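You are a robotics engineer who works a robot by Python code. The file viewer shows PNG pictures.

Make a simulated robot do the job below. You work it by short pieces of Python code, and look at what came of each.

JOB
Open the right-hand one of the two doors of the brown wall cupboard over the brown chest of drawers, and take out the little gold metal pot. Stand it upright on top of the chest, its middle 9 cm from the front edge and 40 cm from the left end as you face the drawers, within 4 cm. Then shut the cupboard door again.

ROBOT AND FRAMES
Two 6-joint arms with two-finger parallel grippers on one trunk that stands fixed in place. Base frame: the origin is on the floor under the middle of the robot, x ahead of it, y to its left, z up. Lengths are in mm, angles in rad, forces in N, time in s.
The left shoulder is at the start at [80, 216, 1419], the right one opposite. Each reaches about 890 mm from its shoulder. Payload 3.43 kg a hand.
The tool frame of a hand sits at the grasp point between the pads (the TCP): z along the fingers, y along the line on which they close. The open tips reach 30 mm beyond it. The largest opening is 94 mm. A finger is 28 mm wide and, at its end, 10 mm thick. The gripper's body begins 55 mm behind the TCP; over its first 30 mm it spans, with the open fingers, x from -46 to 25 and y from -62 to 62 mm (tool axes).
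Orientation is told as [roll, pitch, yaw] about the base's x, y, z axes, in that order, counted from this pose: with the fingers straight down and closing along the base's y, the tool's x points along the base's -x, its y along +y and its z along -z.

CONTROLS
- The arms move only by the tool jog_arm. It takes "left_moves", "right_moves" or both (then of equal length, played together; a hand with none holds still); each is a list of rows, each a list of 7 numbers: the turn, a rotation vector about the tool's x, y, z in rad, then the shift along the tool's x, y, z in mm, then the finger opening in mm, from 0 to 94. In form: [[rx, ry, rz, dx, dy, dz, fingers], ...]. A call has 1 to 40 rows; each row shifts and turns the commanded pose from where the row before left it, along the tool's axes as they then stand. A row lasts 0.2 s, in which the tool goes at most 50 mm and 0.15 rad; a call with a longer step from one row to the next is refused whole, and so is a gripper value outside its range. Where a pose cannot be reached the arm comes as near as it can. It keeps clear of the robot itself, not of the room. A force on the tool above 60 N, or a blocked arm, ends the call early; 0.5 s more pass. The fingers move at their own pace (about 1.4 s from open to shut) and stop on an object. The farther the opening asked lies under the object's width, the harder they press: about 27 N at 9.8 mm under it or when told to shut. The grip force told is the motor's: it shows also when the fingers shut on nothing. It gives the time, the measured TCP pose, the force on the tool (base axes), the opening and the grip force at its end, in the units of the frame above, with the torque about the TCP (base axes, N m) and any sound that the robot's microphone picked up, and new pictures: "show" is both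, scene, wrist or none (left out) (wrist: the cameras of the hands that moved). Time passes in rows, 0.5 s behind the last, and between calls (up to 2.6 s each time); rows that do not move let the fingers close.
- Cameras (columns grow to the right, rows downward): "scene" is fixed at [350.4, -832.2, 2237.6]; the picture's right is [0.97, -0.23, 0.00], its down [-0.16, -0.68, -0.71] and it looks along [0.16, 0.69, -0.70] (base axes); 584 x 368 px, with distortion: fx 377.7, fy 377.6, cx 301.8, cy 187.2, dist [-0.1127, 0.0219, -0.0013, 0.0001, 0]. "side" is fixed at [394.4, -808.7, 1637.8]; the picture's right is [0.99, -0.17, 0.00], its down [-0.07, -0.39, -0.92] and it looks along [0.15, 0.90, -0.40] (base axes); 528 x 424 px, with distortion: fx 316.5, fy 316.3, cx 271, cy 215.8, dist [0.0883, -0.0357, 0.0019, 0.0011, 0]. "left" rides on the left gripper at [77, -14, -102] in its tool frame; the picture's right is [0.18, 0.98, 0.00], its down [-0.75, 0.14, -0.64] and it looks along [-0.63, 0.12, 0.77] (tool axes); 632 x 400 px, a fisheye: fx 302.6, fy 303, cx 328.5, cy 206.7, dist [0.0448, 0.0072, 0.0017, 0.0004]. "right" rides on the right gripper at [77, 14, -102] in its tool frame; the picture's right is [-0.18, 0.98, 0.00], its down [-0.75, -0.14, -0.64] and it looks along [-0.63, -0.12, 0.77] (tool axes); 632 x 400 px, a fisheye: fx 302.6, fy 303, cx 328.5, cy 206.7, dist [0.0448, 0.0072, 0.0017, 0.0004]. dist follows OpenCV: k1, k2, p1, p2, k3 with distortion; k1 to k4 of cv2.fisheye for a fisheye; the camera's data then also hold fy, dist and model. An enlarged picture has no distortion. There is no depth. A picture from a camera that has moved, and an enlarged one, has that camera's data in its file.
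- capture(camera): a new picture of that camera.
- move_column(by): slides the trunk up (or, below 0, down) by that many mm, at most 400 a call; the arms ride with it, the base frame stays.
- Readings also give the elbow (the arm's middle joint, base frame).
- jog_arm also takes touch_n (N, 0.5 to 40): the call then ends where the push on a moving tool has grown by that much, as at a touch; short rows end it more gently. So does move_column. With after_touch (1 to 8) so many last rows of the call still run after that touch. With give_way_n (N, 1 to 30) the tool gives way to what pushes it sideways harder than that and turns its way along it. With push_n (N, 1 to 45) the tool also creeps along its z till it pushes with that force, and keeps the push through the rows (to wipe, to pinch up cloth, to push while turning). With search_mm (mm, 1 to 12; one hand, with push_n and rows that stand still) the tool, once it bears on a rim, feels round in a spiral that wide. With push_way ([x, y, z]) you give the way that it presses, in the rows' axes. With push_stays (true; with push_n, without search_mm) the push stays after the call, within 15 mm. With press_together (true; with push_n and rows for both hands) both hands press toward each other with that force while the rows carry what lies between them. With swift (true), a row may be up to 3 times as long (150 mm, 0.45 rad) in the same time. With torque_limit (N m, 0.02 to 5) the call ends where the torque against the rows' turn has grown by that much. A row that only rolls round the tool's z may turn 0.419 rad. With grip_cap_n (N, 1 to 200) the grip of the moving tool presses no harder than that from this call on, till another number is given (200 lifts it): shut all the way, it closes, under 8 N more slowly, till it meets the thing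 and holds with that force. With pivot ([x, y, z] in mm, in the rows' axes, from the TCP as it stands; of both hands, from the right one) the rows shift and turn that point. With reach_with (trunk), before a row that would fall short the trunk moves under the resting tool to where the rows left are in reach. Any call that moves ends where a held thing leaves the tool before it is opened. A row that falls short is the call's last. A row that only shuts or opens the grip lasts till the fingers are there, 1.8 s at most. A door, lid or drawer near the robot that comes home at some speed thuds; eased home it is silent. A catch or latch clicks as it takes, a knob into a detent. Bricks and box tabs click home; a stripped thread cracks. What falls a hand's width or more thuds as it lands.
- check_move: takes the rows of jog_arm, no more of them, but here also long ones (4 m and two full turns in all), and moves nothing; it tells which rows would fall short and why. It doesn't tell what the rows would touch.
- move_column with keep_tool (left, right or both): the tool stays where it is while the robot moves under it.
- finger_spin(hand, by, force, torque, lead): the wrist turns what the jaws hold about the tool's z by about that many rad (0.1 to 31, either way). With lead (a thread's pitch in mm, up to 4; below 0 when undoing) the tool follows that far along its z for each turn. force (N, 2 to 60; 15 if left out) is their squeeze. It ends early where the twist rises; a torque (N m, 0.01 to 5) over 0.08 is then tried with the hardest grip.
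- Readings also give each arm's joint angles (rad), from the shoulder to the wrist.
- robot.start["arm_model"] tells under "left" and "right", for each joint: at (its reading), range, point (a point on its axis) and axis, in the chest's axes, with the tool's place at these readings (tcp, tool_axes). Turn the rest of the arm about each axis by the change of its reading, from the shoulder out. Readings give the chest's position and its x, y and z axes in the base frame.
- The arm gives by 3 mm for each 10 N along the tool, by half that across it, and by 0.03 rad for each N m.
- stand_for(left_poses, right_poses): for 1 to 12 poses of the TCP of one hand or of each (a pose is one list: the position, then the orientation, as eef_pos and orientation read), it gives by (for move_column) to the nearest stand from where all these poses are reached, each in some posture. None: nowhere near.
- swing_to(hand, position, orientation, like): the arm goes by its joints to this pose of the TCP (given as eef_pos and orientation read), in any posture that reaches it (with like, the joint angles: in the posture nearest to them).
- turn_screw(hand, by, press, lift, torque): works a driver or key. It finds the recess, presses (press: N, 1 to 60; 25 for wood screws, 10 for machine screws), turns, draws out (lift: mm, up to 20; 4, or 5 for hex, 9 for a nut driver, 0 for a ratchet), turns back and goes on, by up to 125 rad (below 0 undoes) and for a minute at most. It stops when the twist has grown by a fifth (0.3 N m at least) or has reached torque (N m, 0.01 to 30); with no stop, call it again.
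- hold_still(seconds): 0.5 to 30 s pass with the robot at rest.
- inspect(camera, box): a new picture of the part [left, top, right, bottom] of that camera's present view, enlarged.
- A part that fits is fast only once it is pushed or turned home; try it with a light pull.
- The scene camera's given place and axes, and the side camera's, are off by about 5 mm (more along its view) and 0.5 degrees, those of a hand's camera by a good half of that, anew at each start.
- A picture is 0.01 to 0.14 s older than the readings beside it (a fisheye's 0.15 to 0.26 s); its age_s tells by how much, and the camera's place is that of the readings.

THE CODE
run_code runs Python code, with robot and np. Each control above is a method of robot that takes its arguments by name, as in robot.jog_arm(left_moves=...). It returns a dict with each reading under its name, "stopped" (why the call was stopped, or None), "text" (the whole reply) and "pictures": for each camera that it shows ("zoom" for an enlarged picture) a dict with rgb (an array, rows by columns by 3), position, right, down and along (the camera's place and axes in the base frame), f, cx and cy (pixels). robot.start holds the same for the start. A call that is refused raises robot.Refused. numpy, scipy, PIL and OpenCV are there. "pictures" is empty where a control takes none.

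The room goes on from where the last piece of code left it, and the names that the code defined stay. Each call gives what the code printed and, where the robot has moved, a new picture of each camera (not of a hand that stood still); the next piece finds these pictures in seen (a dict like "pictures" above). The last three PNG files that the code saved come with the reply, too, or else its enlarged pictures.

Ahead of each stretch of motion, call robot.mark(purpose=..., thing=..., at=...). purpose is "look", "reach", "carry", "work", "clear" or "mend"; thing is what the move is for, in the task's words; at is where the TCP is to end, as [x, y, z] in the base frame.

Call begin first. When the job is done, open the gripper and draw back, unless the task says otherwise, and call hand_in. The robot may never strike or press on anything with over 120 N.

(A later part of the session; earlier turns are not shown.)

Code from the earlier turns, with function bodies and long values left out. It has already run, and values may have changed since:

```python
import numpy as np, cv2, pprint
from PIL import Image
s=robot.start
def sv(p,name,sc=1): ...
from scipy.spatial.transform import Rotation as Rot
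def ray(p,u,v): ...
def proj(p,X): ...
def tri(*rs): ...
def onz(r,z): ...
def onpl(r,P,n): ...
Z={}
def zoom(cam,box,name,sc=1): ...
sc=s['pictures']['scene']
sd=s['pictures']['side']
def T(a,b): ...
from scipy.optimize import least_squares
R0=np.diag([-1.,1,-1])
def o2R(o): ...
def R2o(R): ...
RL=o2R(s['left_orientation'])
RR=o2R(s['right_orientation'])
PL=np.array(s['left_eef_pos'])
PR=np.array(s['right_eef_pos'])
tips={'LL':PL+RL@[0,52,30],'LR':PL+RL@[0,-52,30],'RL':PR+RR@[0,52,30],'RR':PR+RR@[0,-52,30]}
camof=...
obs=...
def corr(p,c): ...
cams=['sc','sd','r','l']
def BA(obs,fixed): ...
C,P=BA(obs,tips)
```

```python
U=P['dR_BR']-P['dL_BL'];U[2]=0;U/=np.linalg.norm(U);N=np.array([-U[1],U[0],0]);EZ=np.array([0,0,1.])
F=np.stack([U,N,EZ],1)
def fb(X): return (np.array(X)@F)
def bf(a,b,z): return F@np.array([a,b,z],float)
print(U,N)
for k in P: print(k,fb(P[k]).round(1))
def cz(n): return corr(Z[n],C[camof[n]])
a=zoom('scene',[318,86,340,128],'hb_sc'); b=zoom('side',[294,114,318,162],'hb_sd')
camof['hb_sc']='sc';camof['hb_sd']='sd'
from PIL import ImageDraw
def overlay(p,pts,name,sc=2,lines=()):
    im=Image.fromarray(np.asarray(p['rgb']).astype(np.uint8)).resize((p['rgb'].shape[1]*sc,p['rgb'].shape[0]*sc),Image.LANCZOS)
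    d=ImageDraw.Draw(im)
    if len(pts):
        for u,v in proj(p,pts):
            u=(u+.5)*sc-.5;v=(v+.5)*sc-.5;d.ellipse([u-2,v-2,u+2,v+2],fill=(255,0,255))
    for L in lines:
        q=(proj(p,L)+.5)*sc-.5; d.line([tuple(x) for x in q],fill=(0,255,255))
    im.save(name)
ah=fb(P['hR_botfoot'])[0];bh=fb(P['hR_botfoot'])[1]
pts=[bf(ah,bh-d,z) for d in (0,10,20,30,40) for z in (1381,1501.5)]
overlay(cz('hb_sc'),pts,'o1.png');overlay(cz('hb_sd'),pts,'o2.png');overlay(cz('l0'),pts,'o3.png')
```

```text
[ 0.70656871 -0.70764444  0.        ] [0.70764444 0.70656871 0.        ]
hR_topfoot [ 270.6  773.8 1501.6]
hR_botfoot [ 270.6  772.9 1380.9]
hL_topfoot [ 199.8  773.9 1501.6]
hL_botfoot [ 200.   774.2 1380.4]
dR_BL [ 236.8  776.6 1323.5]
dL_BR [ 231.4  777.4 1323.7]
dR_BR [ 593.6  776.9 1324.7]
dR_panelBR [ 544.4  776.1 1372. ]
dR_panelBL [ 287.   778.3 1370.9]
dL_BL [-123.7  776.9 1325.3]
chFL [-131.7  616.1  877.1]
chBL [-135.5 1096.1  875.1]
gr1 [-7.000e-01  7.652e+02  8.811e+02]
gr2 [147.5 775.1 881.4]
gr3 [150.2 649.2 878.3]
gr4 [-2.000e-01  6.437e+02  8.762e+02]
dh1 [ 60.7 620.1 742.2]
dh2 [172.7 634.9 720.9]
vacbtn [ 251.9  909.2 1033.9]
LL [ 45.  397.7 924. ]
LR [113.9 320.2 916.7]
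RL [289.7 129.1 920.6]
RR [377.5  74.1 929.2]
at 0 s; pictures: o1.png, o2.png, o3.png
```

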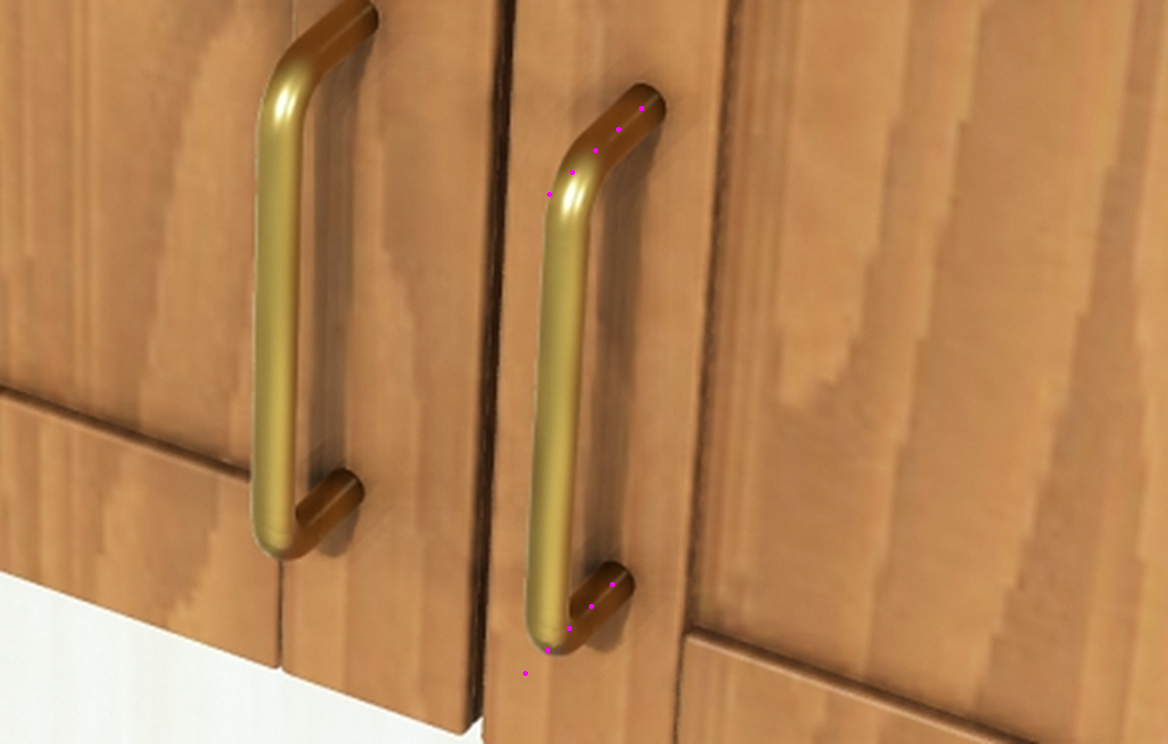

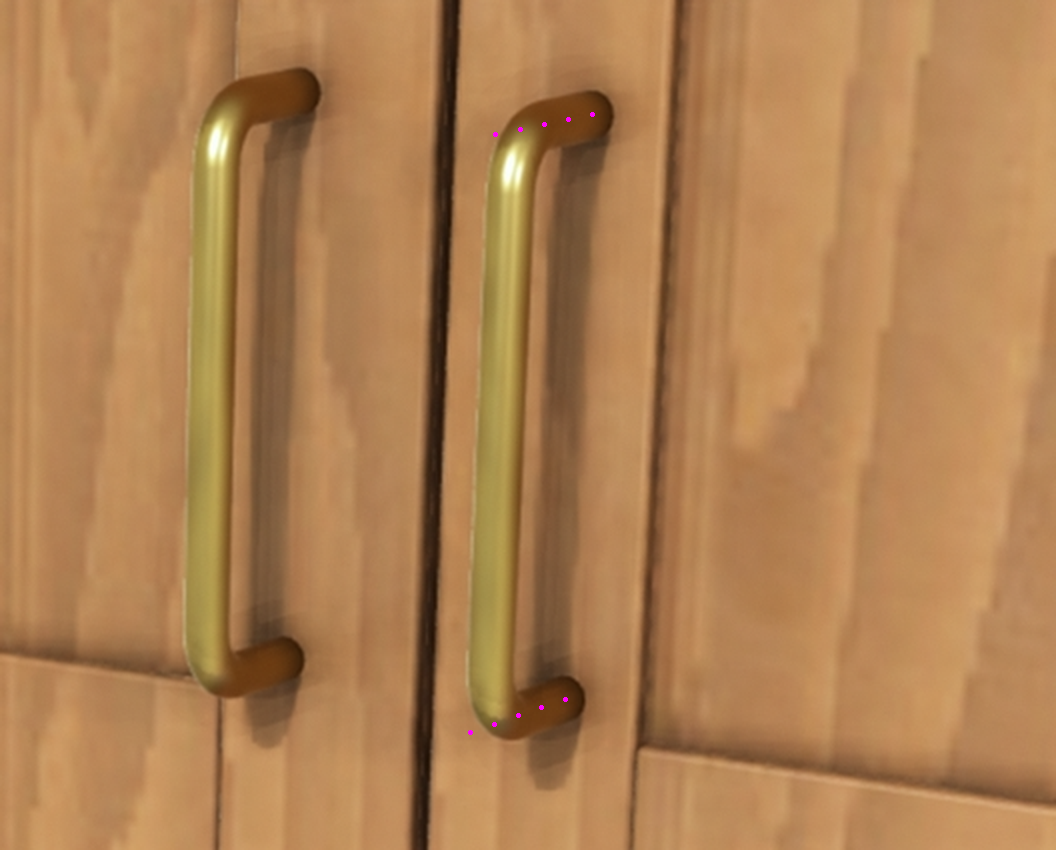

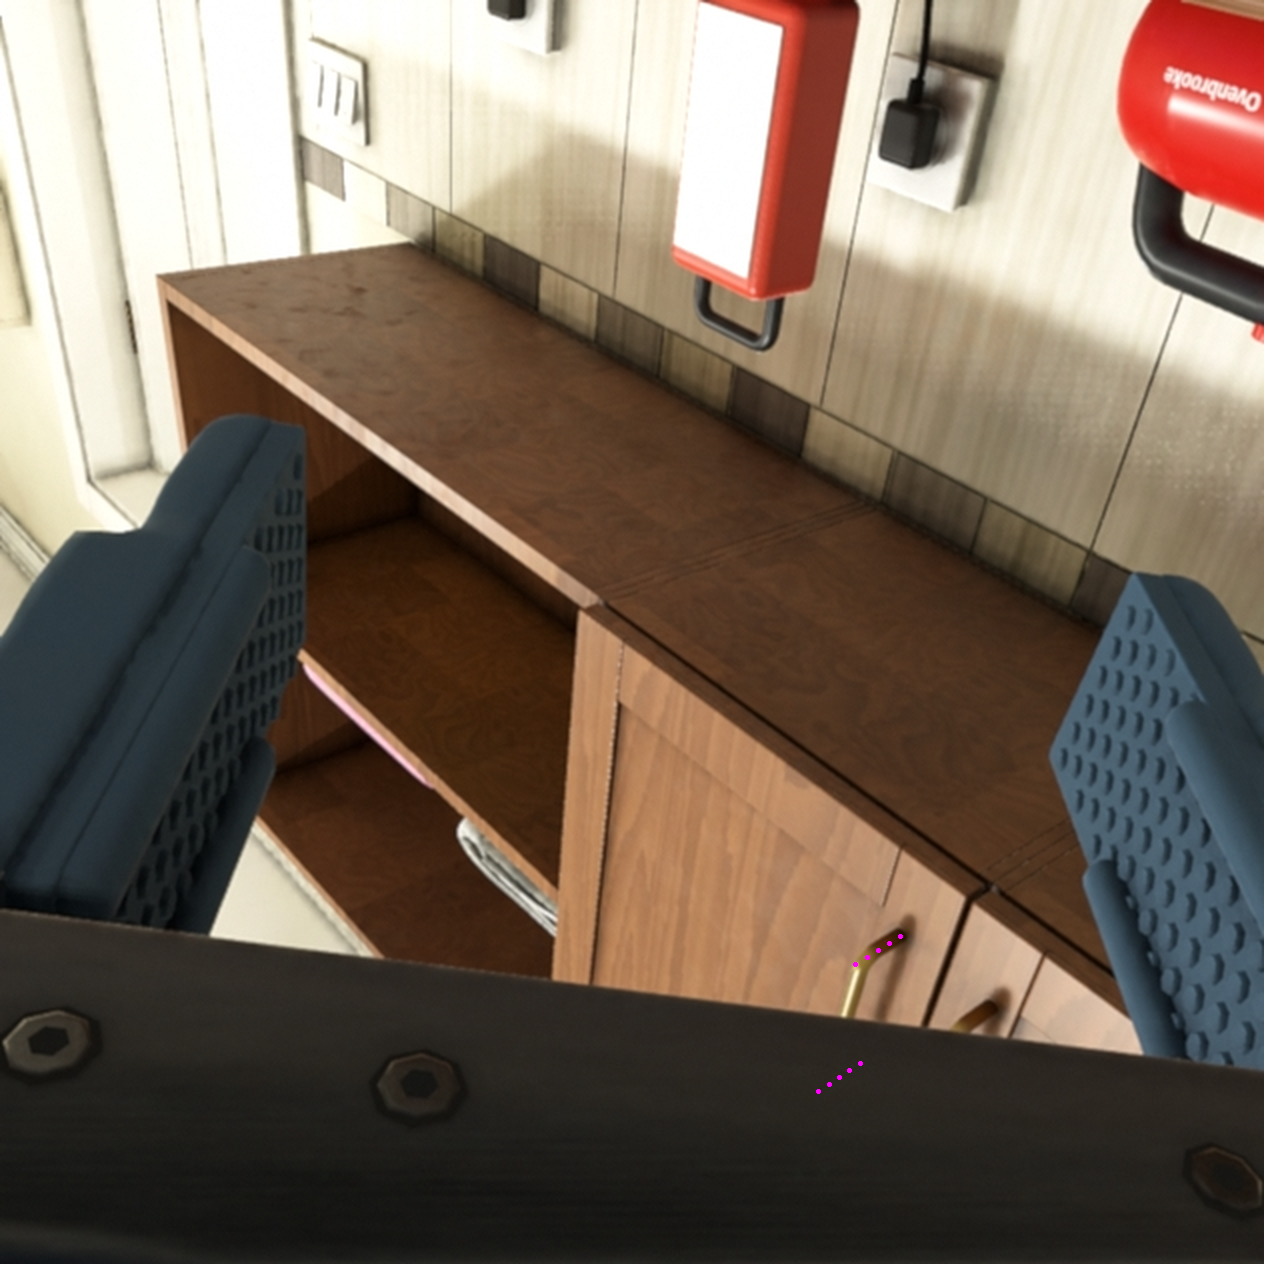

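```python
from scipy.spatial.transform import Slerp
AM=s['arm_model']; st=s
def chest(st): return np.array(st['chest position'],float),np.array(st['chest axes'],float).T
def fk(h,q,st_,dz=0,full=False):
    m=AM[h];Rm=np.eye(3);t=np.zeros(3);pts=[]
    for i in range(7):
        p=np.array(m['point'][i]);pts.append(Rm@p+t)
        ax=np.array(m['axis'][i])
        if np.linalg.norm(ax)<.5: continue
        Ri=Rot.from_rotvec(ax/np.linalg.norm(ax)*(q[i]-m['at'][i])).as_matrix()
        t=t+Rm@(p-Ri@p);Rm=Rm@Ri
    cp,cR=chest(st_);cp=cp+[0,0,dz]
    X=cR@(Rm@np.array(m['tcp'])+t)+cp;Rt=cR@Rm@np.array(m['tool_axes']).T
    if full: return X,Rt,[cR@p+cp for p in pts]
    return X,Rt
idx=[0,1,3,4,5,6]
def ik(h,X,Rt,q0,st_,dz=0):
    rg=np.array(AM[h]['range'])[idx]
    def res(x):
        q=np.zeros(7);q[idx]=x;p,Rr=fk(h,q,st_,dz)
        return np.r_[p-X,200*Rot.from_matrix(Rr@Rt.T).as_rotvec()]
    x0=np.clip(np.array(q0,float)[idx],rg[:,0]+1e-4,rg[:,1]-1e-4)
    o=least_squares(res,x0,bounds=(rg[:,0],rg[:,1]));q=np.zeros(7);q[idx]=o.x
    return q,float(np.linalg.norm(o.fun))
for h in('left','right'):
    X,Rt=fk(h,s[h+'_joint angles'],s);print(X.round(1),s[h+'_eef_pos'],np.linalg.norm(Rot.from_matrix(Rt@o2R(s[h+'_orientation']).T).as_rotvec()))
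def toolR(psi,pitch=0,camup=False):
    # psi: deg, CCW from the wall normal; pitch: deg downward
    ps,pt=np.radians(psi),np.radians(pitch)
    hz=-np.sin(ps)*U+np.cos(ps)*N
    z=np.cos(pt)*hz-np.sin(pt)*EZ
    up=np.sin(pt)*hz+np.cos(pt)*EZ
    x=up if camup else -up
    return np.stack([x,np.cross(z,x),z],1)
def rows_from(p0,Ra,poses):
    rows=[];p=np.array(p0,float);Rc=Ra
    for X,Rn,g in poses:
        rows.append([float(v) for v in np.r_[Rot.from_matrix(Rc.T@Rn).as_rotvec(),Rc.T@(X-p),g]]);p=np.array(X,float);Rc=Rn
    return rows
def ease(n,k=3):
    w=np.minimum(1,np.minimum(np.arange(n)+.5,n-np.arange(n)-.5)/k);return np.cumsum(w)/w.sum()
def bez(Ps,t):
    Ps=[np.array(p,float) for p in Ps]
    while len(Ps)>1: Ps=[(1-t)*a+t*b for a,b in zip(Ps,Ps[1:])]
    return Ps[0]
def path(Ps,Ra,Rb,g0,g1,n,k=3,rend=1.0,rstart=0.0):
    tt=np.linspace(0,1,400);B=np.array([bez(Ps,t) for t in tt]);L=np.r_[0,np.cumsum(np.linalg.norm(np.diff(B,axis=0),axis=1))]
    sl=Slerp([0,1],Rot.from_matrix([Ra,Rb]));out=[]
    for e in ease(n,k):
        t=np.interp(e*L[-1],L,tt);w=float(np.clip((e-rstart)/(rend-rstart),0,1))
        out.append((bez(Ps,t),sl(w).as_matrix(),g0+(g1-g0)*min(1,e/.7)))
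    return out
def simq(h,poses,q,st_,dz=0,pr=True):
    q=np.array(q,float);qs=[]
    for X,Rn,g in poses:
        q2,e=ik(h,X,Rn,q,st_,dz);pts=fk(h,q2,st_,dz,True)[2]
        if pr: print(fb(X).round(),q2[idx].round(2),'err%.1f'%e,'dq%.2f'%np.abs(q2-q).max(),'elb',fb(pts[3]).round(),'wr',fb(pts[5]).round())
        q=q2;qs.append(q)
    return qs
def lim(rows): r=np.array(rows);return np.linalg.norm(r[:,:3],axis=1).max().round(3),np.linalg.norm(r[:,3:6],axis=1).max().round(1),len(r)
HB=np.array([270.6,743.0]);ZH=1441
pre=bf(270.6,733-75,ZH)
print(fb(PR))
ap=path([PR,bf(310,300,1150),bf(275,480,1430),pre],RR,toolR(0),94,50,23,rend=.85)
qs=simq('right',ap,s['right_joint angles'],s)
rows=rows_from(PR,RR,ap);print(lim(rows))
HG=np.array([593.,783.])
def doorpose(th,psi,HG=HG,HB=HB,off=10):
    t=np.radians(th);Rz=np.array([[np.cos(t),-np.sin(t)],[np.sin(t),np.cos(t)]])
    hb=HG+Rz@(HB-HG);Rt=toolR(psi)
    return bf(hb[0],hb[1],ZH)-off*Rt[:,2],Rt
arc=[(*doorpose(th,th*.5),0) for th in range(0,91,10)]
simq('right',arc,qs[-1],s)
print(robot.check_move(right_moves=rows+rows_from(ap[-1][0],ap[-1][1],arc))['text'])
```

```text
[284.  203.6 918.4] [280.2, 199.2, 920.1] 0.005532933652456193
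[ 280.9 -166.3  923.8] [278.4, -171.0, 924.1] 0.006273672071915056
[317.71592898  76.18496225 924.1       ]
[318.  81. 929.] [ 0.17 -0.8   1.74 -0.62  0.75  0.41] err0.0 dq1.21 elb [  17. -230. 1139.] wr [210. -94. 924.]
[317.  95. 943.] [-0.44 -0.8   1.8   0.33  0.62 -0.36] err0.0 dq0.95 elb [ 128. -315. 1140.] wr [212. -81. 938.]
[316. 118. 967.] [-0.53 -0.79  1.9   0.51  0.55 -0.53] err0.0 dq0.17 elb [ 149. -320. 1138.] wr [216. -61. 962.]
[314. 145. 996.] [-0.56 -0.77  2.    0.62  0.44 -0.65] err0.0 dq0.13 elb [ 157. -317. 1134.] wr [221. -38. 992.]
[ 313.  171. 1025.] [-0.57 -0.74  2.09  0.78  0.33 -0.83] err0.0 dq0.17 elb [ 161. -309. 1128.] wr [ 225.  -14. 1022.]
[ 311.  198. 1055.] [-0.58 -0.7   2.18  1.1   0.23 -1.15] err0.0 dq0.32 elb [ 166. -297. 1118.] wr [ 229.   10. 1052.]
[ 309.  224. 1084.] [-0.58 -0.64  2.25  1.71  0.18 -1.77] err0.0 dq0.62 elb [ 171. -279. 1107.] wr [ 233.   33. 1082.]
[ 307.  250. 1114.] [-0.59 -0.57  2.31  2.38  0.22 -2.45] err0.0 dq0.68 elb [ 176. -256. 1094.] wr [ 237.   57. 1112.]
[ 304.  276. 1144.] [-0.59 -0.48  2.36  2.75  0.33 -2.81] err0.0 dq0.36 elb [ 182. -227. 1080.] wr [ 241.   81. 1142.]
[ 302.  302. 1173.] [-0.61 -0.37  2.39  2.86  0.45 -2.93] err2.4 dq0.12 elb [ 191. -192. 1068.] wr [ 242.  106. 1172.]
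[ 299.  329. 1203.] [-0.65 -0.26  2.4   2.86  0.57 -2.95] err8.4 dq0.12 elb [ 200. -153. 1060.] wr [ 238.  132. 1200.]
[ 296.  355. 1232.] [-0.68 -0.14  2.39  2.86  0.69 -2.96] err14.6 dq0.12 elb [ 206. -109. 1055.] wr [ 234.  159. 1227.]
[ 293.  382. 1261.] [-0.7  -0.01  2.37  2.86  0.78 -2.97] err20.8 dq0.12 elb [ 210.  -64. 1056.] wr [ 230.  186. 1255.]
[ 290.  410. 1289.] [-0.72  0.11  2.33  2.86  0.87 -2.98] err26.9 dq0.13 elb [ 212.  -19. 1063.] wr [ 226.  214. 1282.]
[ 287.  438. 1317.] [-0.74  0.23  2.27  2.86  0.93 -2.99] err32.7 dq0.12 elb [ 213.   24. 1075.] wr [ 222.  242. 1309.]
[ 284.  468. 1344.] [-0.75  0.35  2.2   2.86  0.97 -3.  ] err38.3 dq0.12 elb [ 212.   64. 1092.] wr [ 219.  271. 1335.]
[ 281.  498. 1369.] [-0.76  0.46  2.11  2.86  0.99 -3.  ] err43.7 dq0.11 elb [ 212.  100. 1112.] wr [ 216.  302. 1360.]
[ 278.  530. 1392.] [-0.77  0.57  2.    2.86  0.98 -2.99] err48.8 dq0.11 elb [ 211.  132. 1134.] wr [ 214.  334. 1382.]
[ 275.  564. 1412.] [-0.77  0.67  1.87  2.86  0.96 -2.98] err50.5 dq0.13 elb [ 210.  160. 1159.] wr [ 213.  368. 1402.]
[ 273.  600. 1428.] [-0.77  0.77  1.73  2.86  0.91 -2.97] err48.7 dq0.15 elb [ 211.  184. 1186.] wr [ 213.  404. 1418.]
[ 271.  632. 1437.] [-0.77  0.85  1.59  2.86  0.85 -2.96] err46.7 dq0.14 elb [ 211.  202. 1209.] wr [ 215.  435. 1427.]
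[ 271.  651. 1440.] [-0.77  0.9   1.49  2.86  0.8  -2.95] err45.2 dq0.09 elb [ 212.  211. 1223.] wr [ 216.  455. 1430.]
[ 271.  658. 1441.] [-0.77  0.92  1.46  2.86  0.78 -2.94] err44.7 dq0.03 elb [ 212.  214. 1228.] wr [ 217.  461. 1430.]
(np.float64(0.033), np.float64(39.7), 23)
[ 271.  733. 1441.] [-0.75  1.12  1.    2.86  0.53 -2.9 ] err36.6 dq0.46 elb [ 218.  247. 1296.] wr [ 228.  537. 1431.]
[ 283.  678. 1441.] [-0.75  0.96  1.34  2.86  0.68 -2.92] err62.5 dq0.34 elb [ 218.  222. 1241.] wr [ 226.  484. 1425.]
[ 305.  625. 1441.] [-0.73  0.84  1.59  2.86  0.79 -2.94] err89.0 dq0.25 elb [ 222.  198. 1204.] wr [ 233.  435. 1419.]
[ 336.  577. 1441.] [-0.7   0.74  1.77  2.86  0.86 -2.95] err117.2 dq0.19 elb [ 229.  176. 1178.] wr [ 247.  391. 1414.]
[ 375.  536. 1441.] [-0.65  0.67  1.9   2.86  0.89 -2.94] err147.4 dq0.13 elb [ 240.  157. 1159.] wr [ 266.  357. 1407.]
[ 421.  501. 1441.] [-0.59  0.61  1.97  2.86  0.85 -2.91] err179.4 dq0.07 elb [ 253.  139. 1144.] wr [ 292.  335. 1394.]
[ 471.  475. 1441.] [-0.5   0.56  1.95  2.86  0.65 -2.81] err211.9 dq0.19 elb [ 270.  119. 1131.] wr [ 331.  328. 1366.]
[ 526.  458. 1441.] [ 0.06  0.99  1.32  1.49 -1.49 -0.82] err0.0 dq2.14 elb [ 450.  119. 1253.] wr [ 644.  290. 1441.]
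[ 583.  451. 1441.] [ 0.13  1.17  0.94  1.59 -1.61 -1.03] err0.0 dq0.38 elb [ 483.  116. 1310.] wr [ 714.  294. 1441.]
[ 640.  454. 1441.] [ 0.18  1.5   0.22  1.59 -1.69 -1.42] err14.9 dq0.73 elb [ 506.  113. 1431.] wr [ 768.  295. 1440.]
right hand would fall short: row 9, 10, 11, 12, 13, 14, 15, 16, 17, 18, 19, 20, 21, 22, 23, 24, 25, 26, 27, 28, 29, 30, 31, 32, 33 (row 9: joint 4 at its end (1 is at the shoulder); short by 30.0 mm and 0.035 rad; no clear posture reaches the last pose from here; with reach_with the robot looks for a place from which the rows are in reach)
at 0 s; pictures: scene, side
```

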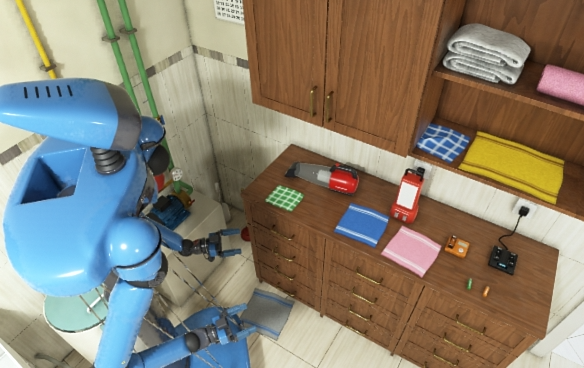

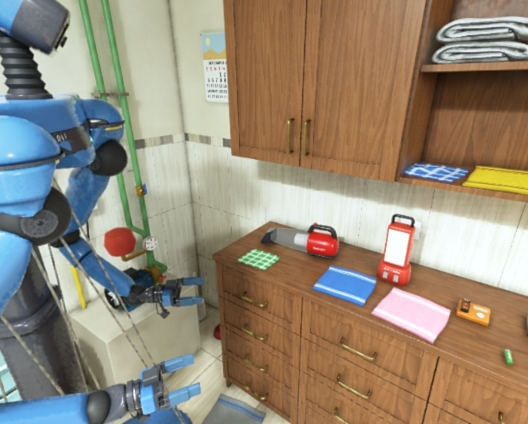

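```python
pre=bf(270.6,733-80,ZH)
qpre,e=ik('right',pre,toolR(0),[-.65,.9,0,1.4,0,-.8,0],s);print(qpre.round(3),e)
q0=np.array(s['right_joint angles'])
for t in np.linspace(0,1,11):
    X,Rt,pts=fk('right',q0+(qpre-q0)*t,s,full=True);print(fb(X).round(),fb(Rt[:,2]).round(2),fb(pts[3]).round())
arc=[(*doorpose(th,th*.45),0) for th in range(0,91,10)]
simq('right',arc,qpre,s);
```

```text
[-0.666  0.914  0.     1.506  0.154 -0.854 -0.101] 3.3007907778339932e-12
[316.  81. 924.] [0.53 0.85 0.02] [ 169. -323. 1138.]
[311. 171. 928.] [0.44 0.9  0.03] [ 178. -273. 1103.]
[305. 258. 945.] [0.35 0.94 0.04] [ 188. -218. 1077.]
[298. 340. 975.] [0.27 0.96 0.05] [ 198. -159. 1061.]
[ 292.  416. 1017.] [0.19 0.98 0.06] [ 207.  -98. 1055.]
[ 286.  483. 1069.] [0.12 0.99 0.06] [ 216.  -37. 1060.]
[ 281.  541. 1130.] [0.07 1.   0.05] [ 224.   23. 1075.]
[ 276.  588. 1200.] [0.03 1.   0.04] [ 230.   79. 1100.]
[ 273.  623. 1276.] [0.   1.   0.03] [ 236.  130. 1135.]
[ 271.  645. 1357.] [-0.    1.    0.02] [ 240.  175. 1178.]
[ 271.  653. 1441.] [-0.  1. -0.] [ 243.  212. 1227.]
[ 271.  733. 1441.] [-0.68  1.12  1.04  0.18 -0.6  -0.15] err0.0 dq0.46 elb [ 242.  245. 1295.] wr [ 271.  528. 1441.]
[ 283.  678. 1441.] [-0.62  0.98  1.36  0.34 -0.79 -0.24] err0.0 dq0.32 elb [ 259.  222. 1248.] wr [ 299.  473. 1441.]
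[ 305.  625. 1441.] [-0.54  0.89  1.57  0.5  -0.95 -0.31] err0.0 dq0.21 elb [ 281.  200. 1219.] wr [ 337.  423. 1441.]
[ 336.  577. 1441.] [-0.42  0.83  1.7   0.69 -1.07 -0.37] err0.0 dq0.18 elb [ 310.  179. 1202.] wr [ 384.  378. 1441.]
[ 375.  536. 1441.] [-0.3   0.81  1.75  0.89 -1.18 -0.44] err0.0 dq0.20 elb [ 342.  159. 1196.] wr [ 438.  341. 1441.]
[ 420.  501. 1441.] [-0.16  0.82  1.72  1.1  -1.27 -0.53] err0.0 dq0.21 elb [ 376.  141. 1200.] wr [ 499.  312. 1441.]
[ 471.  475. 1441.] [-0.04  0.87  1.6   1.29 -1.35 -0.64] err0.0 dq0.19 elb [ 411.  126. 1214.] wr [ 564.  292. 1441.]
[ 526.  458. 1441.] [ 0.06  0.96  1.39  1.44 -1.45 -0.78] err0.0 dq0.21 elb [ 445.  116. 1243.] wr [ 633.  283. 1441.]
[ 582.  450. 1441.] [ 0.13  1.11  1.06  1.56 -1.55 -0.97] err0.0 dq0.34 elb [ 478.  112. 1292.] wr [ 703.  285. 1441.]
[ 639.  453. 1441.] [ 0.18  1.5   0.22  1.58 -1.66 -1.42] err3.1 dq0.84 elb [ 506.  112. 1431.] wr [ 769.  294. 1441.]
at 0 s; pictures: none, as the robot has not moved
```

```python
Xg,Rg=doorpose(0,0)
robot.mark(purpose='reach',thing='handle of the right-hand cupboard door',at=[float(v) for v in Xg])
r=robot.swing_to(hand='right',position=[float(v) for v in pre],orientation=[float(v) for v in R2o(toolR(0))],like=[float(v) for v in qpre])
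print(r['text']);st=r
print(fb(r['right_eef_pos']),(F.T@o2R(r['right_orientation'])).round(3))
```

```text
solution.py:74: UserWarning: Gimbal lock detected. Setting third angle to zero since it is not possible to uniquely determine all angles.
Traceback (most recent call last):
  File "code10", line 4, in <module>
    r=robot.swing_to(hand='right',position=[float(v) for v in pre],orientation=[float(v) for v in R2o(toolR(0))],like=[float(v) for v in qpre])
Refused: it found no way there; nothing moved
at 0 s; pictures: scene, side
```

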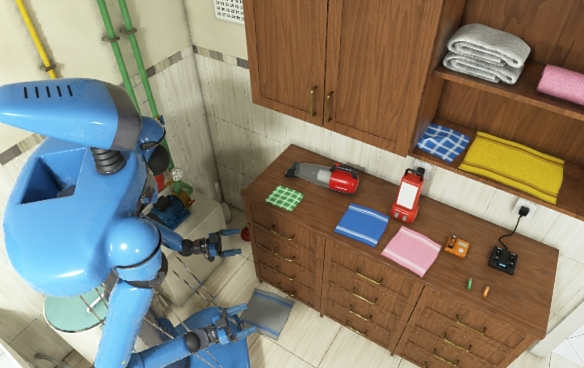

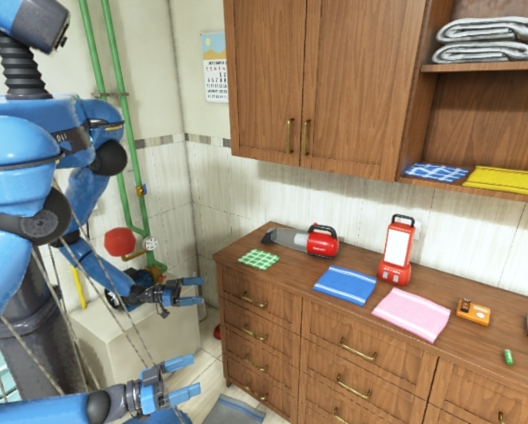

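```python
import warnings;warnings.filterwarnings('ignore')
o=R2o(toolR(0));print(o,np.abs(o2R(o)-toolR(0)).max())
def jpath(h,qs_,st_,Pstart,Rstart,Pend,Rend,g0,g1,n,k=3,dz=0):
    # poses along a joint-space Bezier, with model error blended out at the ends
    tt=np.linspace(0,1,200);FK=[fk(h,bez(qs_,t),st_,dz) for t in tt]
    dp0=Pstart-FK[0][0];dp1=Pend-FK[-1][0]
    dr0=Rot.from_matrix(Rstart@FK[0][1].T).as_rotvec();dr1=Rot.from_matrix(Rend@FK[-1][1].T).as_rotvec()
    dl=[max(np.linalg.norm(b[0]-a[0])/50,np.linalg.norm(Rot.from_matrix(b[1]@a[1].T).as_rotvec())/.15) for a,b in zip(FK,FK[1:])]
    L=np.r_[0,np.cumsum(dl)];out=[]
    for e in ease(n,k):
        t=np.interp(e*L[-1],L,tt);X,Rt=fk(h,bez(qs_,t),st_,dz)
        out.append((X+dp0*(1-t)+dp1*t,Rot.from_rotvec(dr0*(1-t)+dr1*t).as_matrix()@Rt,g0+(g1-g0)*min(1,e/.8)))
    return out
ap=jpath('right',[q0,qpre],s,PR,RR,pre,toolR(0),94,50,24)
rows=rows_from(PR,RR,ap);print(lim(rows))
c=robot.check_move(right_moves=rows);print(c)
print(robot.stand_for(right_poses=[[*map(float,pre),*map(float,o)]]))
```

```text
[ 0.78463751 -1.57079633  0.        ] 2.220446049250313e-16
(np.float64(0.052), np.float64(41.2), 24)
{'stopped': None, 'text': "right hand would fall short: row 12, 13, 14, 15, 16, 17, 18, 19, 20, 23 (row 12: the arm can't take that pose from this posture; short by 27.0 mm and 0.017 rad; another posture of the arm reaches the last pose; with reach_with the robot looks for a place from which the rows are in reach)", 'right hand would fall short': "row 12, 13, 14, 15, 16, 17, 18, 19, 20, 23 (row 12: the arm can't take that pose from this posture; short by 27.0 mm and 0.017 rad; another posture of the arm reaches the last pose; with reach_with the robot looks for a place from which the rows are in reach)", 'pictures':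 {}}
{'stopped': None, 'text': 'by: 0.0', 'by': 0.0, 'pictures': {}}
at 0 s; pictures: scene, side
```

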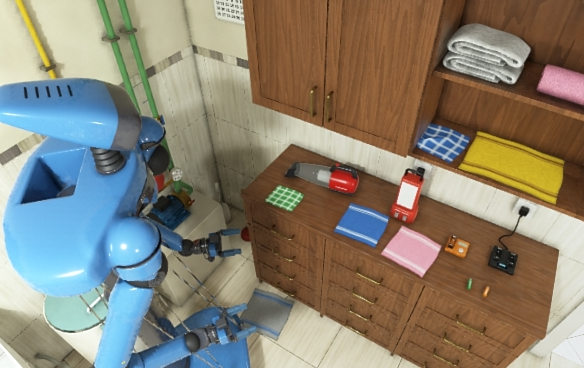

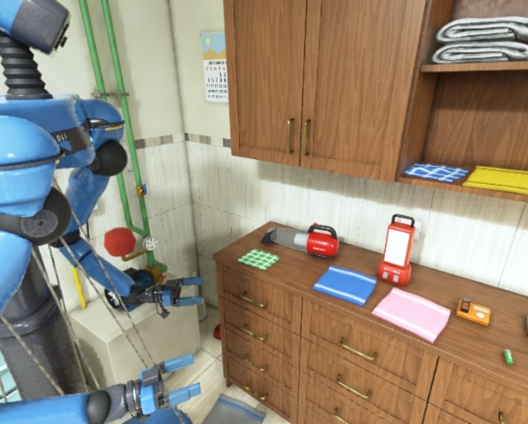

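```python
qs=simq('right',ap,q0,s)
def chk(**k):
    t=robot.check_move(**k)['text'];return t[:260]
for name,mids in {
 'planar':[[-.62,-.5,0,1.75,0,0.2,0],[-.66,.3,0,1.6,0,-.5,0]],
 'planar2':[[-.62,-.6,0,1.9,-.1,0.1,0.1],[-.66,.1,0,2.0,0,-.8,0]],
 'bent':[[-.64,0,0,2.1,.3,-0.2,-.3]],
}.items():
    for n in (24,34):
        a_=jpath('right',[q0,*mids,qpre],s,PR,RR,pre,toolR(0),94,50,n)
        rw=rows_from(PR,RR,a_);print(name,lim(rw),chk(right_moves=rw))
```

```text
[317.  83. 924.] [-0.13 -0.78  1.72 -0.16  0.66  0.05] err0.0 dq0.75 elb [  69. -279. 1136.] wr [210. -92. 919.]
[316. 104. 924.] [-0.52 -0.75  1.72  0.43  0.67 -0.42] err0.0 dq0.59 elb [ 151. -307. 1128.] wr [213. -73. 918.]
[314. 138. 925.] [-0.58 -0.68  1.71  0.49  0.63 -0.46] err0.0 dq0.06 elb [ 167. -291. 1114.] wr [218. -43. 919.]
[312. 179. 930.] [-0.6  -0.6   1.7   0.5   0.57 -0.46] err0.0 dq0.08 elb [ 175. -268. 1100.] wr [224.  -6. 922.]
[309. 219. 937.] [-0.61 -0.52  1.69  0.48  0.5  -0.44] err0.0 dq0.08 elb [ 181. -243. 1087.] wr [229.  30. 928.]
[306. 259. 947.] [-0.61 -0.45  1.68  0.47  0.42 -0.43] err0.0 dq0.08 elb [ 187. -217. 1076.] wr [235.  67. 937.]
[303. 298. 959.] [-0.62 -0.37  1.67  0.45  0.35 -0.41] err0.0 dq0.08 elb [ 192. -190. 1068.] wr [240. 103. 949.]
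[300. 336. 975.] [-0.62 -0.29  1.66  0.43  0.27 -0.38] err0.0 dq0.08 elb [ 197. -162. 1061.] wr [245. 139. 964.]
[296. 373. 993.] [-0.63 -0.21  1.65  0.4   0.2  -0.36] err0.0 dq0.08 elb [ 201. -133. 1057.] wr [249. 174. 981.]
[ 293.  408. 1014.] [-0.63 -0.13  1.64  0.37  0.12 -0.33] err0.0 dq0.08 elb [ 206. -104. 1055.] wr [ 254.  207. 1002.]
[ 290.  442. 1037.] [-0.63 -0.04  1.63  0.29  0.04 -0.25] err0.0 dq0.08 elb [ 210.  -75. 1056.] wr [ 257.  240. 1025.]
[ 287.  474. 1063.] [-0.64  0.04  1.62  0.48 -0.03 -0.44] err0.0 dq0.19 elb [ 215.  -45. 1059.] wr [ 261.  271. 1051.]
[ 285.  504. 1091.] [-0.64  0.12  1.61  0.38 -0.11 -0.34] err0.0 dq0.10 elb [ 219.  -16. 1064.] wr [ 264.  300. 1079.]
[ 282.  531. 1122.] [-0.64  0.2   1.6   0.35 -0.19 -0.3 ] err0.0 dq0.08 elb [ 223.   13. 1072.] wr [ 267.  327. 1110.]
[ 280.  557. 1154.] [-0.65  0.29  1.59  0.32 -0.27 -0.27] err0.0 dq0.08 elb [ 226.   41. 1082.] wr [ 269.  352. 1143.]
[ 278.  579. 1188.] [-0.65  0.37  1.58  0.3  -0.35 -0.25] err0.0 dq0.08 elb [ 229.   69. 1095.] wr [ 271.  375. 1178.]
[ 276.  599. 1224.] [-0.65  0.45  1.57  0.27 -0.43 -0.22] err0.0 dq0.08 elb [ 232.   95. 1110.] wr [ 272.  394. 1216.]
[ 274.  616. 1261.] [-0.65  0.54  1.56  0.25 -0.5  -0.2 ] err0.0 dq0.08 elb [ 235.  120. 1127.] wr [ 273.  411. 1254.]
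[ 273.  630. 1300.] [-0.66  0.62  1.55  0.23 -0.58 -0.18] err0.0 dq0.08 elb [ 237.  144. 1146.] wr [ 273.  425. 1294.]
[ 272.  640. 1340.] [-0.66  0.71  1.53  0.21 -0.66 -0.16] err0.0 dq0.08 elb [ 240.  166. 1167.] wr [ 273.  436. 1336.]
[ 271.  648. 1380.] [-0.66  0.79  1.52  0.19 -0.74 -0.13] err0.0 dq0.08 elb [ 241.  186. 1190.] wr [ 272.  443. 1377.]
[ 271.  652. 1414.] [-0.66  0.86  1.51  0.17 -0.8  -0.12] err0.0 dq0.07 elb [ 242.  201. 1210.] wr [ 271.  447. 1413.]
[ 271.  653. 1434.] [-0.67  0.9   1.51  0.16 -0.84 -0.11] err0.0 dq0.04 elb [ 243.  209. 1223.] wr [ 271.  448. 1434.]
[ 271.  653. 1441.] [-0.67  0.91  1.51  0.15 -0.85 -0.1 ] err0.0 dq0.01 elb [ 243.  212. 1227.] wr [ 271.  448. 1441.]
planar (np.float64(0.082), np.float64(42.2), 24) right hand would fall short: row 16 (row 16: joint 4, 6 at its end (1 is at the shoulder); short by 32.0 mm and 0.017 rad; another posture of the arm reaches the last pose; with reach_with the robot looks for a place from which the rows are in reach)
planar (np.float64(0.064), np.float64(28.6), 34) right hand would fall short: row 22 (row 22: joint 4, 6 at its end (1 is at the shoulder); short by 10.0 mm and 0.017 rad; another posture of the arm reaches the last pose; with reach_with the robot looks for a place from which the rows are in reach)
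planar2 (np.float64(0.094), np.float64(40.4), 24) right hand would fall short: row 8, 9, 10, 11, 15, 19, 23 (row 8: the arm can't take that pose from this posture; short by 27.0 mm and 0.017 rad; another posture of the arm reaches the last pose; with reach_with the robot looks for a place from which the rows 
planar2 (np.float64(0.073), np.float64(27.4), 34) right hand would fall short: row 18, 24 (row 18: joint 4, 6 at its end (1 is at the shoulder); short by 27.0 mm and 0.035 rad; another posture of the arm reaches the last pose; with reach_with the robot looks for a place from which the rows are in reach)
bent (np.float64(0.054), np.float64(38.1), 24) right hand would fall short: row 12, 13, 14, 15, 16, 21, 23 (row 12: the arm can't take that pose from this posture; short by 7.0 mm and 0.0 rad; another posture of the arm reaches the last pose; with reach_with the robot looks for a place from which the rows 
bent (np.float64(0.037), np.float64(25.8), 34) right hand would fall short: row 17 (row 17: the arm can't take that pose from this posture; short by 6.0 mm and 0.0 rad; another posture of the arm reaches the last pose; with reach_with the robot looks for a place from which the rows are in reach)
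at 0 s; pictures: scene, side
```

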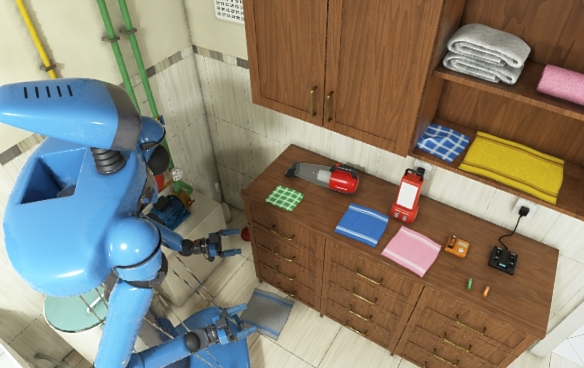

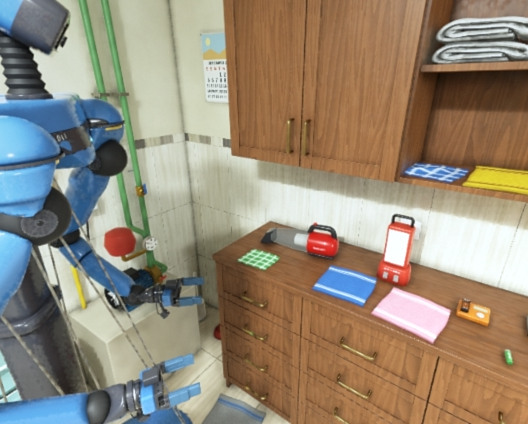

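```python
robot.mark(purpose='reach',thing='handle of the right-hand cupboard door',at=[float(v) for v in Xg])
done=False
for (b_,z_,usel) in [(653,1441,False),(630,1420,True),(620,1380,True),(605,1340,True),(590,1300,True),(570,1250,True)]:
    X=bf(271,b_,z_);Rt=toolR(0,-1.0)
    ql,e=ik('right',X,Rt,qpre,s)
    kw=dict(hand='right',position=[float(v) for v in X],orientation=[float(v) for v in R2o(Rt)])
    if usel: kw['like']=[float(v) for v in ql]
    try:
        r=robot.swing_to(**kw);done=True;print('went',b_,z_,ql.round(2));break
    except robot.Refused as ex: print(b_,z_,ex)
if done:
    print(r['text']);st=r
    print(fb(r['right_eef_pos']),(F.T@o2R(r['right_orientation'])).round(3))
```

```text
653 1441 it found no way there; nothing moved
630 1420 it found no way there; nothing moved
620 1380 it found no way there; nothing moved
605 1340 it found no way there; nothing moved
590 1300 it found no way there; nothing moved
570 1250 it found no way there; nothing moved
at 0 s; pictures: scene, side
```

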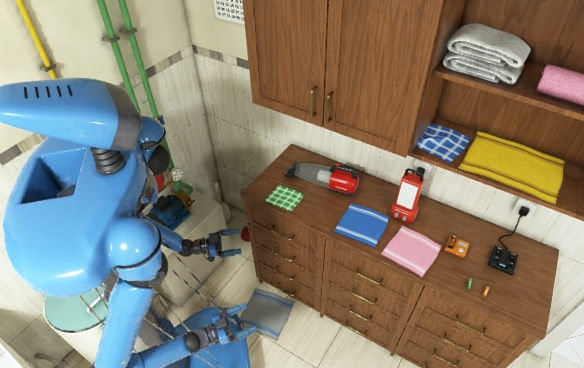

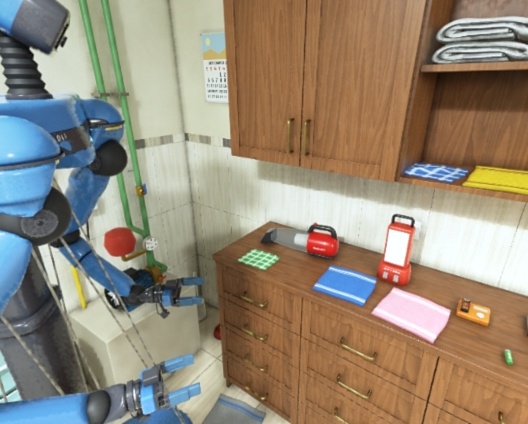

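```python
def doorpose(th,psi,HG=HG,HB=HB,off=12):
    t=np.radians(th);Rz=np.array([[np.cos(t),-np.sin(t)],[np.sin(t),np.cos(t)]])
    hb=HG+Rz@(HB-HG);Rt=toolR(psi,0,True)
    return bf(hb[0],hb[1],ZH)-off*Rt[:,2],Rt
PSI0=12
Xg,Rg=doorpose(0,PSI0);pre=Xg-75*Rg[:,2]
qpre,e=ik('right',pre,Rg,[-.6,.9,0,1.4,-2.7,.8,-.3],s);print(qpre.round(3),e)
mids=[[-.58,-.3,0,1.9,-.3,.3,-.5],[-.56,.35,0,1.85,-1.9,.3,-.4]]
ap=jpath('right',[q0,*mids,qpre],s,PR,RR,pre,Rg,94,40,30)
qs=simq('right',ap,q0,s)
rows=rows_from(PR,RR,ap);print(lim(rows),chk(right_moves=rows))
arc=[(*doorpose(th,PSI0+th*.33),0) for th in range(0,81,10)]
simq('right',arc,qpre,s)
print(chk(right_moves=rows+rows_from(ap[-1][0],ap[-1][1],arc)))
```

```text
[-0.561  0.957  0.     1.407 -2.57   0.879 -0.39 ] 4.1000337294972673e-13
[316.  82. 927.] [-0.   -0.79  1.73 -0.37  0.7   0.21] err0.0 dq0.96 elb [  45. -259. 1137.] wr [210. -93. 920.]
[312. 101. 934.] [-0.49 -0.76  1.74  0.35  0.69 -0.4 ] err0.0 dq0.72 elb [ 143. -310. 1131.] wr [213. -78. 922.]
[305. 131. 949.] [-0.56 -0.72  1.75  0.36  0.68 -0.47] err0.0 dq0.07 elb [ 161. -300. 1122.] wr [217. -53. 927.]
[297. 166. 967.] [-0.58 -0.66  1.77  0.28  0.64 -0.49] err0.0 dq0.08 elb [ 168. -284. 1110.] wr [223. -22. 935.]
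[288. 201. 988.] [-0.58 -0.6   1.78  0.18  0.61 -0.5 ] err0.0 dq0.11 elb [ 173. -266. 1099.] wr [228.   9. 945.]
[ 280.  232. 1008.] [-0.58 -0.54  1.8   0.06  0.57 -0.5 ] err0.0 dq0.11 elb [ 177. -246. 1089.] wr [234.  39. 956.]
[ 273.  261. 1029.] [-0.58 -0.48  1.81 -0.05  0.54 -0.5 ] err0.0 dq0.12 elb [ 181. -226. 1080.] wr [240.  68. 968.]
[ 267.  287. 1048.] [-0.58 -0.42  1.81 -0.17  0.51 -0.49] err0.0 dq0.12 elb [ 185. -206. 1073.] wr [246.  94. 981.]
[ 262.  311. 1068.] [-0.58 -0.36  1.82 -0.29  0.49 -0.49] err0.0 dq0.12 elb [ 189. -186. 1067.] wr [251. 120. 995.]
[ 258.  334. 1087.] [-0.58 -0.3   1.82 -0.4   0.47 -0.49] err0.0 dq0.12 elb [ 193. -165. 1062.] wr [ 256.  144. 1010.]
[ 254.  355. 1106.] [-0.58 -0.24  1.82 -0.52  0.46 -0.48] err0.0 dq0.12 elb [ 197. -145. 1058.] wr [ 262.  167. 1025.]
[ 252.  375. 1125.] [-0.58 -0.18  1.82 -0.64  0.45 -0.48] err0.0 dq0.12 elb [ 201. -124. 1056.] wr [ 267.  189. 1041.]
[ 249.  394. 1144.] [-0.58 -0.12  1.82 -0.75  0.44 -0.47] err0.0 dq0.12 elb [ 206. -103. 1055.] wr [ 271.  210. 1058.]
[ 248.  413. 1163.] [-0.57 -0.07  1.82 -0.87  0.43 -0.47] err0.0 dq0.12 elb [ 210.  -83. 1055.] wr [ 276.  230. 1075.]
[ 246.  430. 1182.] [-0.57 -0.01  1.81 -0.99  0.43 -0.46] err0.0 dq0.12 elb [ 215.  -62. 1057.] wr [ 281.  249. 1093.]
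[ 245.  448. 1201.] [-0.57  0.05  1.8  -1.1   0.43 -0.46] err0.0 dq0.12 elb [ 219.  -41. 1059.] wr [ 285.  268. 1112.]
[ 245.  465. 1220.] [-0.57  0.11  1.79 -1.22  0.44 -0.45] err0.0 dq0.12 elb [ 224.  -20. 1063.] wr [ 290.  286. 1132.]
[ 244.  482. 1239.] [-0.57  0.17  1.78 -1.34  0.45 -0.44] err0.0 dq0.12 elb [2.280e+02 1.000e+00 1.069e+03] wr [ 294.  303. 1152.]
[ 245.  498. 1258.] [-0.57  0.24  1.76 -1.46  0.46 -0.44] err0.0 dq0.12 elb [ 233.   22. 1076.] wr [ 298.  320. 1173.]
[ 245.  515. 1278.] [-0.57  0.3   1.74 -1.58  0.48 -0.43] err0.0 dq0.12 elb [ 238.   43. 1084.] wr [ 302.  336. 1195.]
[ 246.  532. 1297.] [-0.56  0.37  1.72 -1.69  0.5  -0.42] err0.0 dq0.12 elb [ 243.   65. 1094.] wr [ 306.  352. 1218.]
[ 248.  549. 1316.] [-0.56  0.43  1.7  -1.81  0.52 -0.42] err0.0 dq0.12 elb [ 248.   86. 1106.] wr [ 310.  368. 1243.]
[ 251.  566. 1336.] [-0.56  0.5   1.67 -1.93  0.56 -0.41] err0.0 dq0.12 elb [ 252.  107. 1120.] wr [ 314.  383. 1269.]
[ 255.  584. 1355.] [-0.56  0.58  1.64 -2.05  0.6  -0.41] err0.0 dq0.12 elb [ 257.  128. 1136.] wr [ 318.  398. 1296.]
[ 260.  601. 1375.] [-0.56  0.65  1.6  -2.17  0.64 -0.4 ] err0.0 dq0.12 elb [ 262.  148. 1154.] wr [ 321.  412. 1325.]
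[ 266.  619. 1394.] [-0.56  0.74  1.55 -2.29  0.7  -0.4 ] err0.0 dq0.12 elb [ 267.  168. 1175.] wr [ 324.  426. 1356.]
[ 274.  635. 1413.] [-0.56  0.82  1.5  -2.41  0.76 -0.39] err0.0 dq0.12 elb [ 271.  188. 1199.] wr [ 327.  439. 1389.]
[ 282.  649. 1429.] [-0.56  0.9   1.45 -2.5   0.82 -0.39] err0.0 dq0.09 elb [ 274.  203. 1222.] wr [ 330.  450. 1417.]
[ 287.  656. 1438.] [-0.56  0.94  1.42 -2.55  0.86 -0.39] err0.0 dq0.05 elb [ 276.  212. 1236.] wr [ 331.  456. 1435.]
[ 289.  658. 1441.] [-0.56  0.96  1.41 -2.57  0.88 -0.39] err0.0 dq0.02 elb [ 277.  214. 1241.] wr [ 331.  457. 1441.]
(np.float64(0.122), np.float64(40.9), 30) every row is in reach
[ 273.  731. 1441.] [-0.61  1.15  0.97 -2.49  0.66 -0.54] err0.0 dq0.43 elb [ 266.  245. 1306.] wr [ 316.  531. 1441.]
[ 286.  676. 1441.] [-0.56  1.01  1.28 -2.46  0.85 -0.49] err0.0 dq0.31 elb [ 281.  223. 1258.] wr [ 340.  478. 1441.]
[ 308.  624. 1441.] [-0.48  0.92  1.49 -2.37  1.   -0.49] err0.0 dq0.20 elb [ 301.  201. 1229.] wr [ 373.  430. 1441.]
[ 338.  576. 1441.] [-0.38  0.87  1.61 -2.24  1.12 -0.5 ] err0.0 dq0.13 elb [ 326.  180. 1213.] wr [ 415.  386. 1441.]
[ 377.  534. 1441.] [-0.26  0.85  1.66 -2.08  1.23 -0.54] err0.0 dq0.15 elb [ 355.  161. 1207.] wr [ 464.  349. 1441.]
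[ 422.  500. 1441.] [-0.14  0.86  1.63 -1.92  1.32 -0.6 ] err0.0 dq0.16 elb [ 387.  143. 1210.] wr [ 520.  320. 1441.]
[ 473.  474. 1441.] [-0.02  0.91  1.52 -1.77  1.4  -0.7 ] err0.0 dq0.15 elb [ 419.  128. 1225.] wr [ 581.  299. 1441.]
[ 527.  457. 1441.] [ 0.07  0.99  1.32 -1.64  1.49 -0.82] err0.0 dq0.20 elb [ 451.  118. 1253.] wr [ 645.  289. 1441.]
[ 584.  449. 1441.] [ 0.14  1.14  0.99 -1.56  1.59 -1.01] err0.0 dq0.33 elb [ 482.  114. 1303.] wr [ 711.  289. 1441.]
every row is in reach
at 0 s; pictures: scene, side
```

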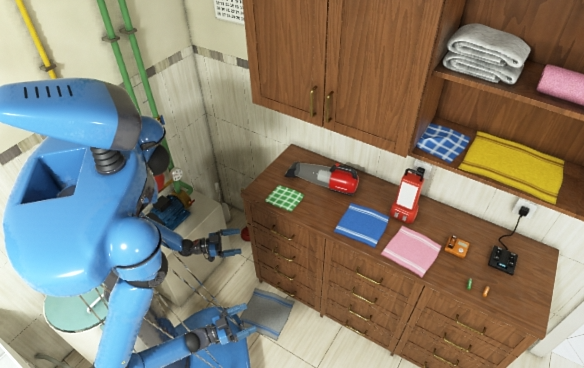

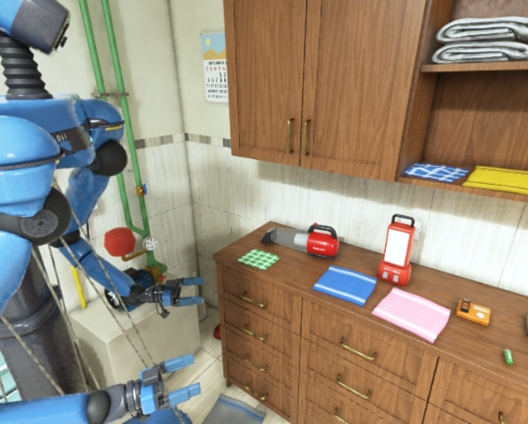

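```python
PSI0=8
Xg,Rg=doorpose(0,PSI0);pre=Xg-75*Rg[:,2]
qpre,e=ik('right',pre,Rg,qpre,s);print(qpre.round(2),ik('right',Xg,Rg,qpre,s)[0].round(2))
ap=jpath('right',[q0,*mids,qpre],s,PR,RR,pre,Rg,94,42,29)
rows=rows_from(PR,RR,ap);c=chk(right_moves=rows);print(lim(rows),c)
CMD={'left':(PL,RL),'right':(PR,RR)}
def rep(r,hs=('right',)):
    print('stopped',r['stopped'],'t',r['clock'],{k:v for k,v in r.items() if 'sound' in k or 'heard' in k})
    for h in hs:
        Rm=o2R(r[h+'_orientation']);X=np.array(r[h+'_eef_pos'])
        print(h,'pos',fb(X).round(1),'cmd',fb(CMD[h][0]).round(1),'rot err',fb(Rot.from_matrix(Rm@CMD[h][1].T).as_rotvec()).round(3),'F',fb(r[h+'_wrist_force']).round(1),'M',fb(r[h+'_moment']).round(2),'gap',r[h+'_finger_gap'],r[h+'_grasp_force'],'q',r[h+'_joint angles'])
def go(h,poses,**kw):
    global st
    rows=rows_from(*CMD[h],poses)
    r=robot.jog_arm(**{h+'_moves':rows},**kw);st=r
    if r['stopped']: CMD[h]=(np.array(r[h+'_eef_pos'],float),o2R(r[h+'_orientation']))
    else: CMD[h]=(np.array(poses[-1][0]),poses[-1][1])
    rep(r,(h,));return r
if c.startswith('every'):
    robot.mark(purpose='reach',thing='handle of the right-hand cupboard door',at=[float(v) for v in Xg])
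    r=go('right',ap);print(r['text'])
```

```text
[-0.6   0.94  0.    1.45 -2.71  0.86 -0.29] [-0.63  1.13  0.    1.01 -2.64  0.64 -0.41]
(np.float64(0.128), np.float64(42.8), 29) every row is in reach
stopped None t 7.1 {}
right pos [ 393.6  645.4 1435. ] cmd [ 282.7  656.8 1441. ] rot err [ 0.01   0.098 -0.08 ] F [-0.2  0.6 -0.5] M [ 0.01  0.01 -0.02] gap 42.3 0.2 q [-0.442, 0.96, 0.0, 1.351, -2.571, 0.81, -0.314]
clock: 7.1
left_eef_pos: [283.1, 208.4, 914.5]
left_orientation: [0.297, -1.545, -0.304]
left_wrist_force: [-0.2, -0.4, 0.3]
left_moment: [0.02, 0.0, 0.04]
left_finger_gap: 94.0
left_grasp_force: 0.0
left_joint angles: [-0.009, -0.792, 0.0, 1.716, -0.002, 0.621, 0.0]
left_elbow: [-153.0, 219.6, 1139.3]
right_eef_pos: [734.8, 177.5, 1435.0]
right_orientation: [-1.769, 1.472, 2.217]
right_wrist_force: [0.3, 0.6, -0.5]
right_moment: [0.01, 0.0, -0.02]
right_finger_gap: 42.3
right_grasp_force: 0.2
right_joint angles: [-0.442, 0.96, 0.0, 1.351, -2.571, 0.81, -0.314]
right_elbow: [370.3, -80.6, 1242.5]
right joints allow a turn about the tool's z of: [3.316, -2.618]
trunk travel left (down, up): [-750.0, 90.0]
chest position: [-4.5, -7.4, 1418.6]
chest axes: [[1.0, -0.0003, 0.0027], [0.0003, 1.0, 0.0049], [-0.0027, -0.0049, 1.0]]
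at 7 s; pictures: scene, right, left, side
```

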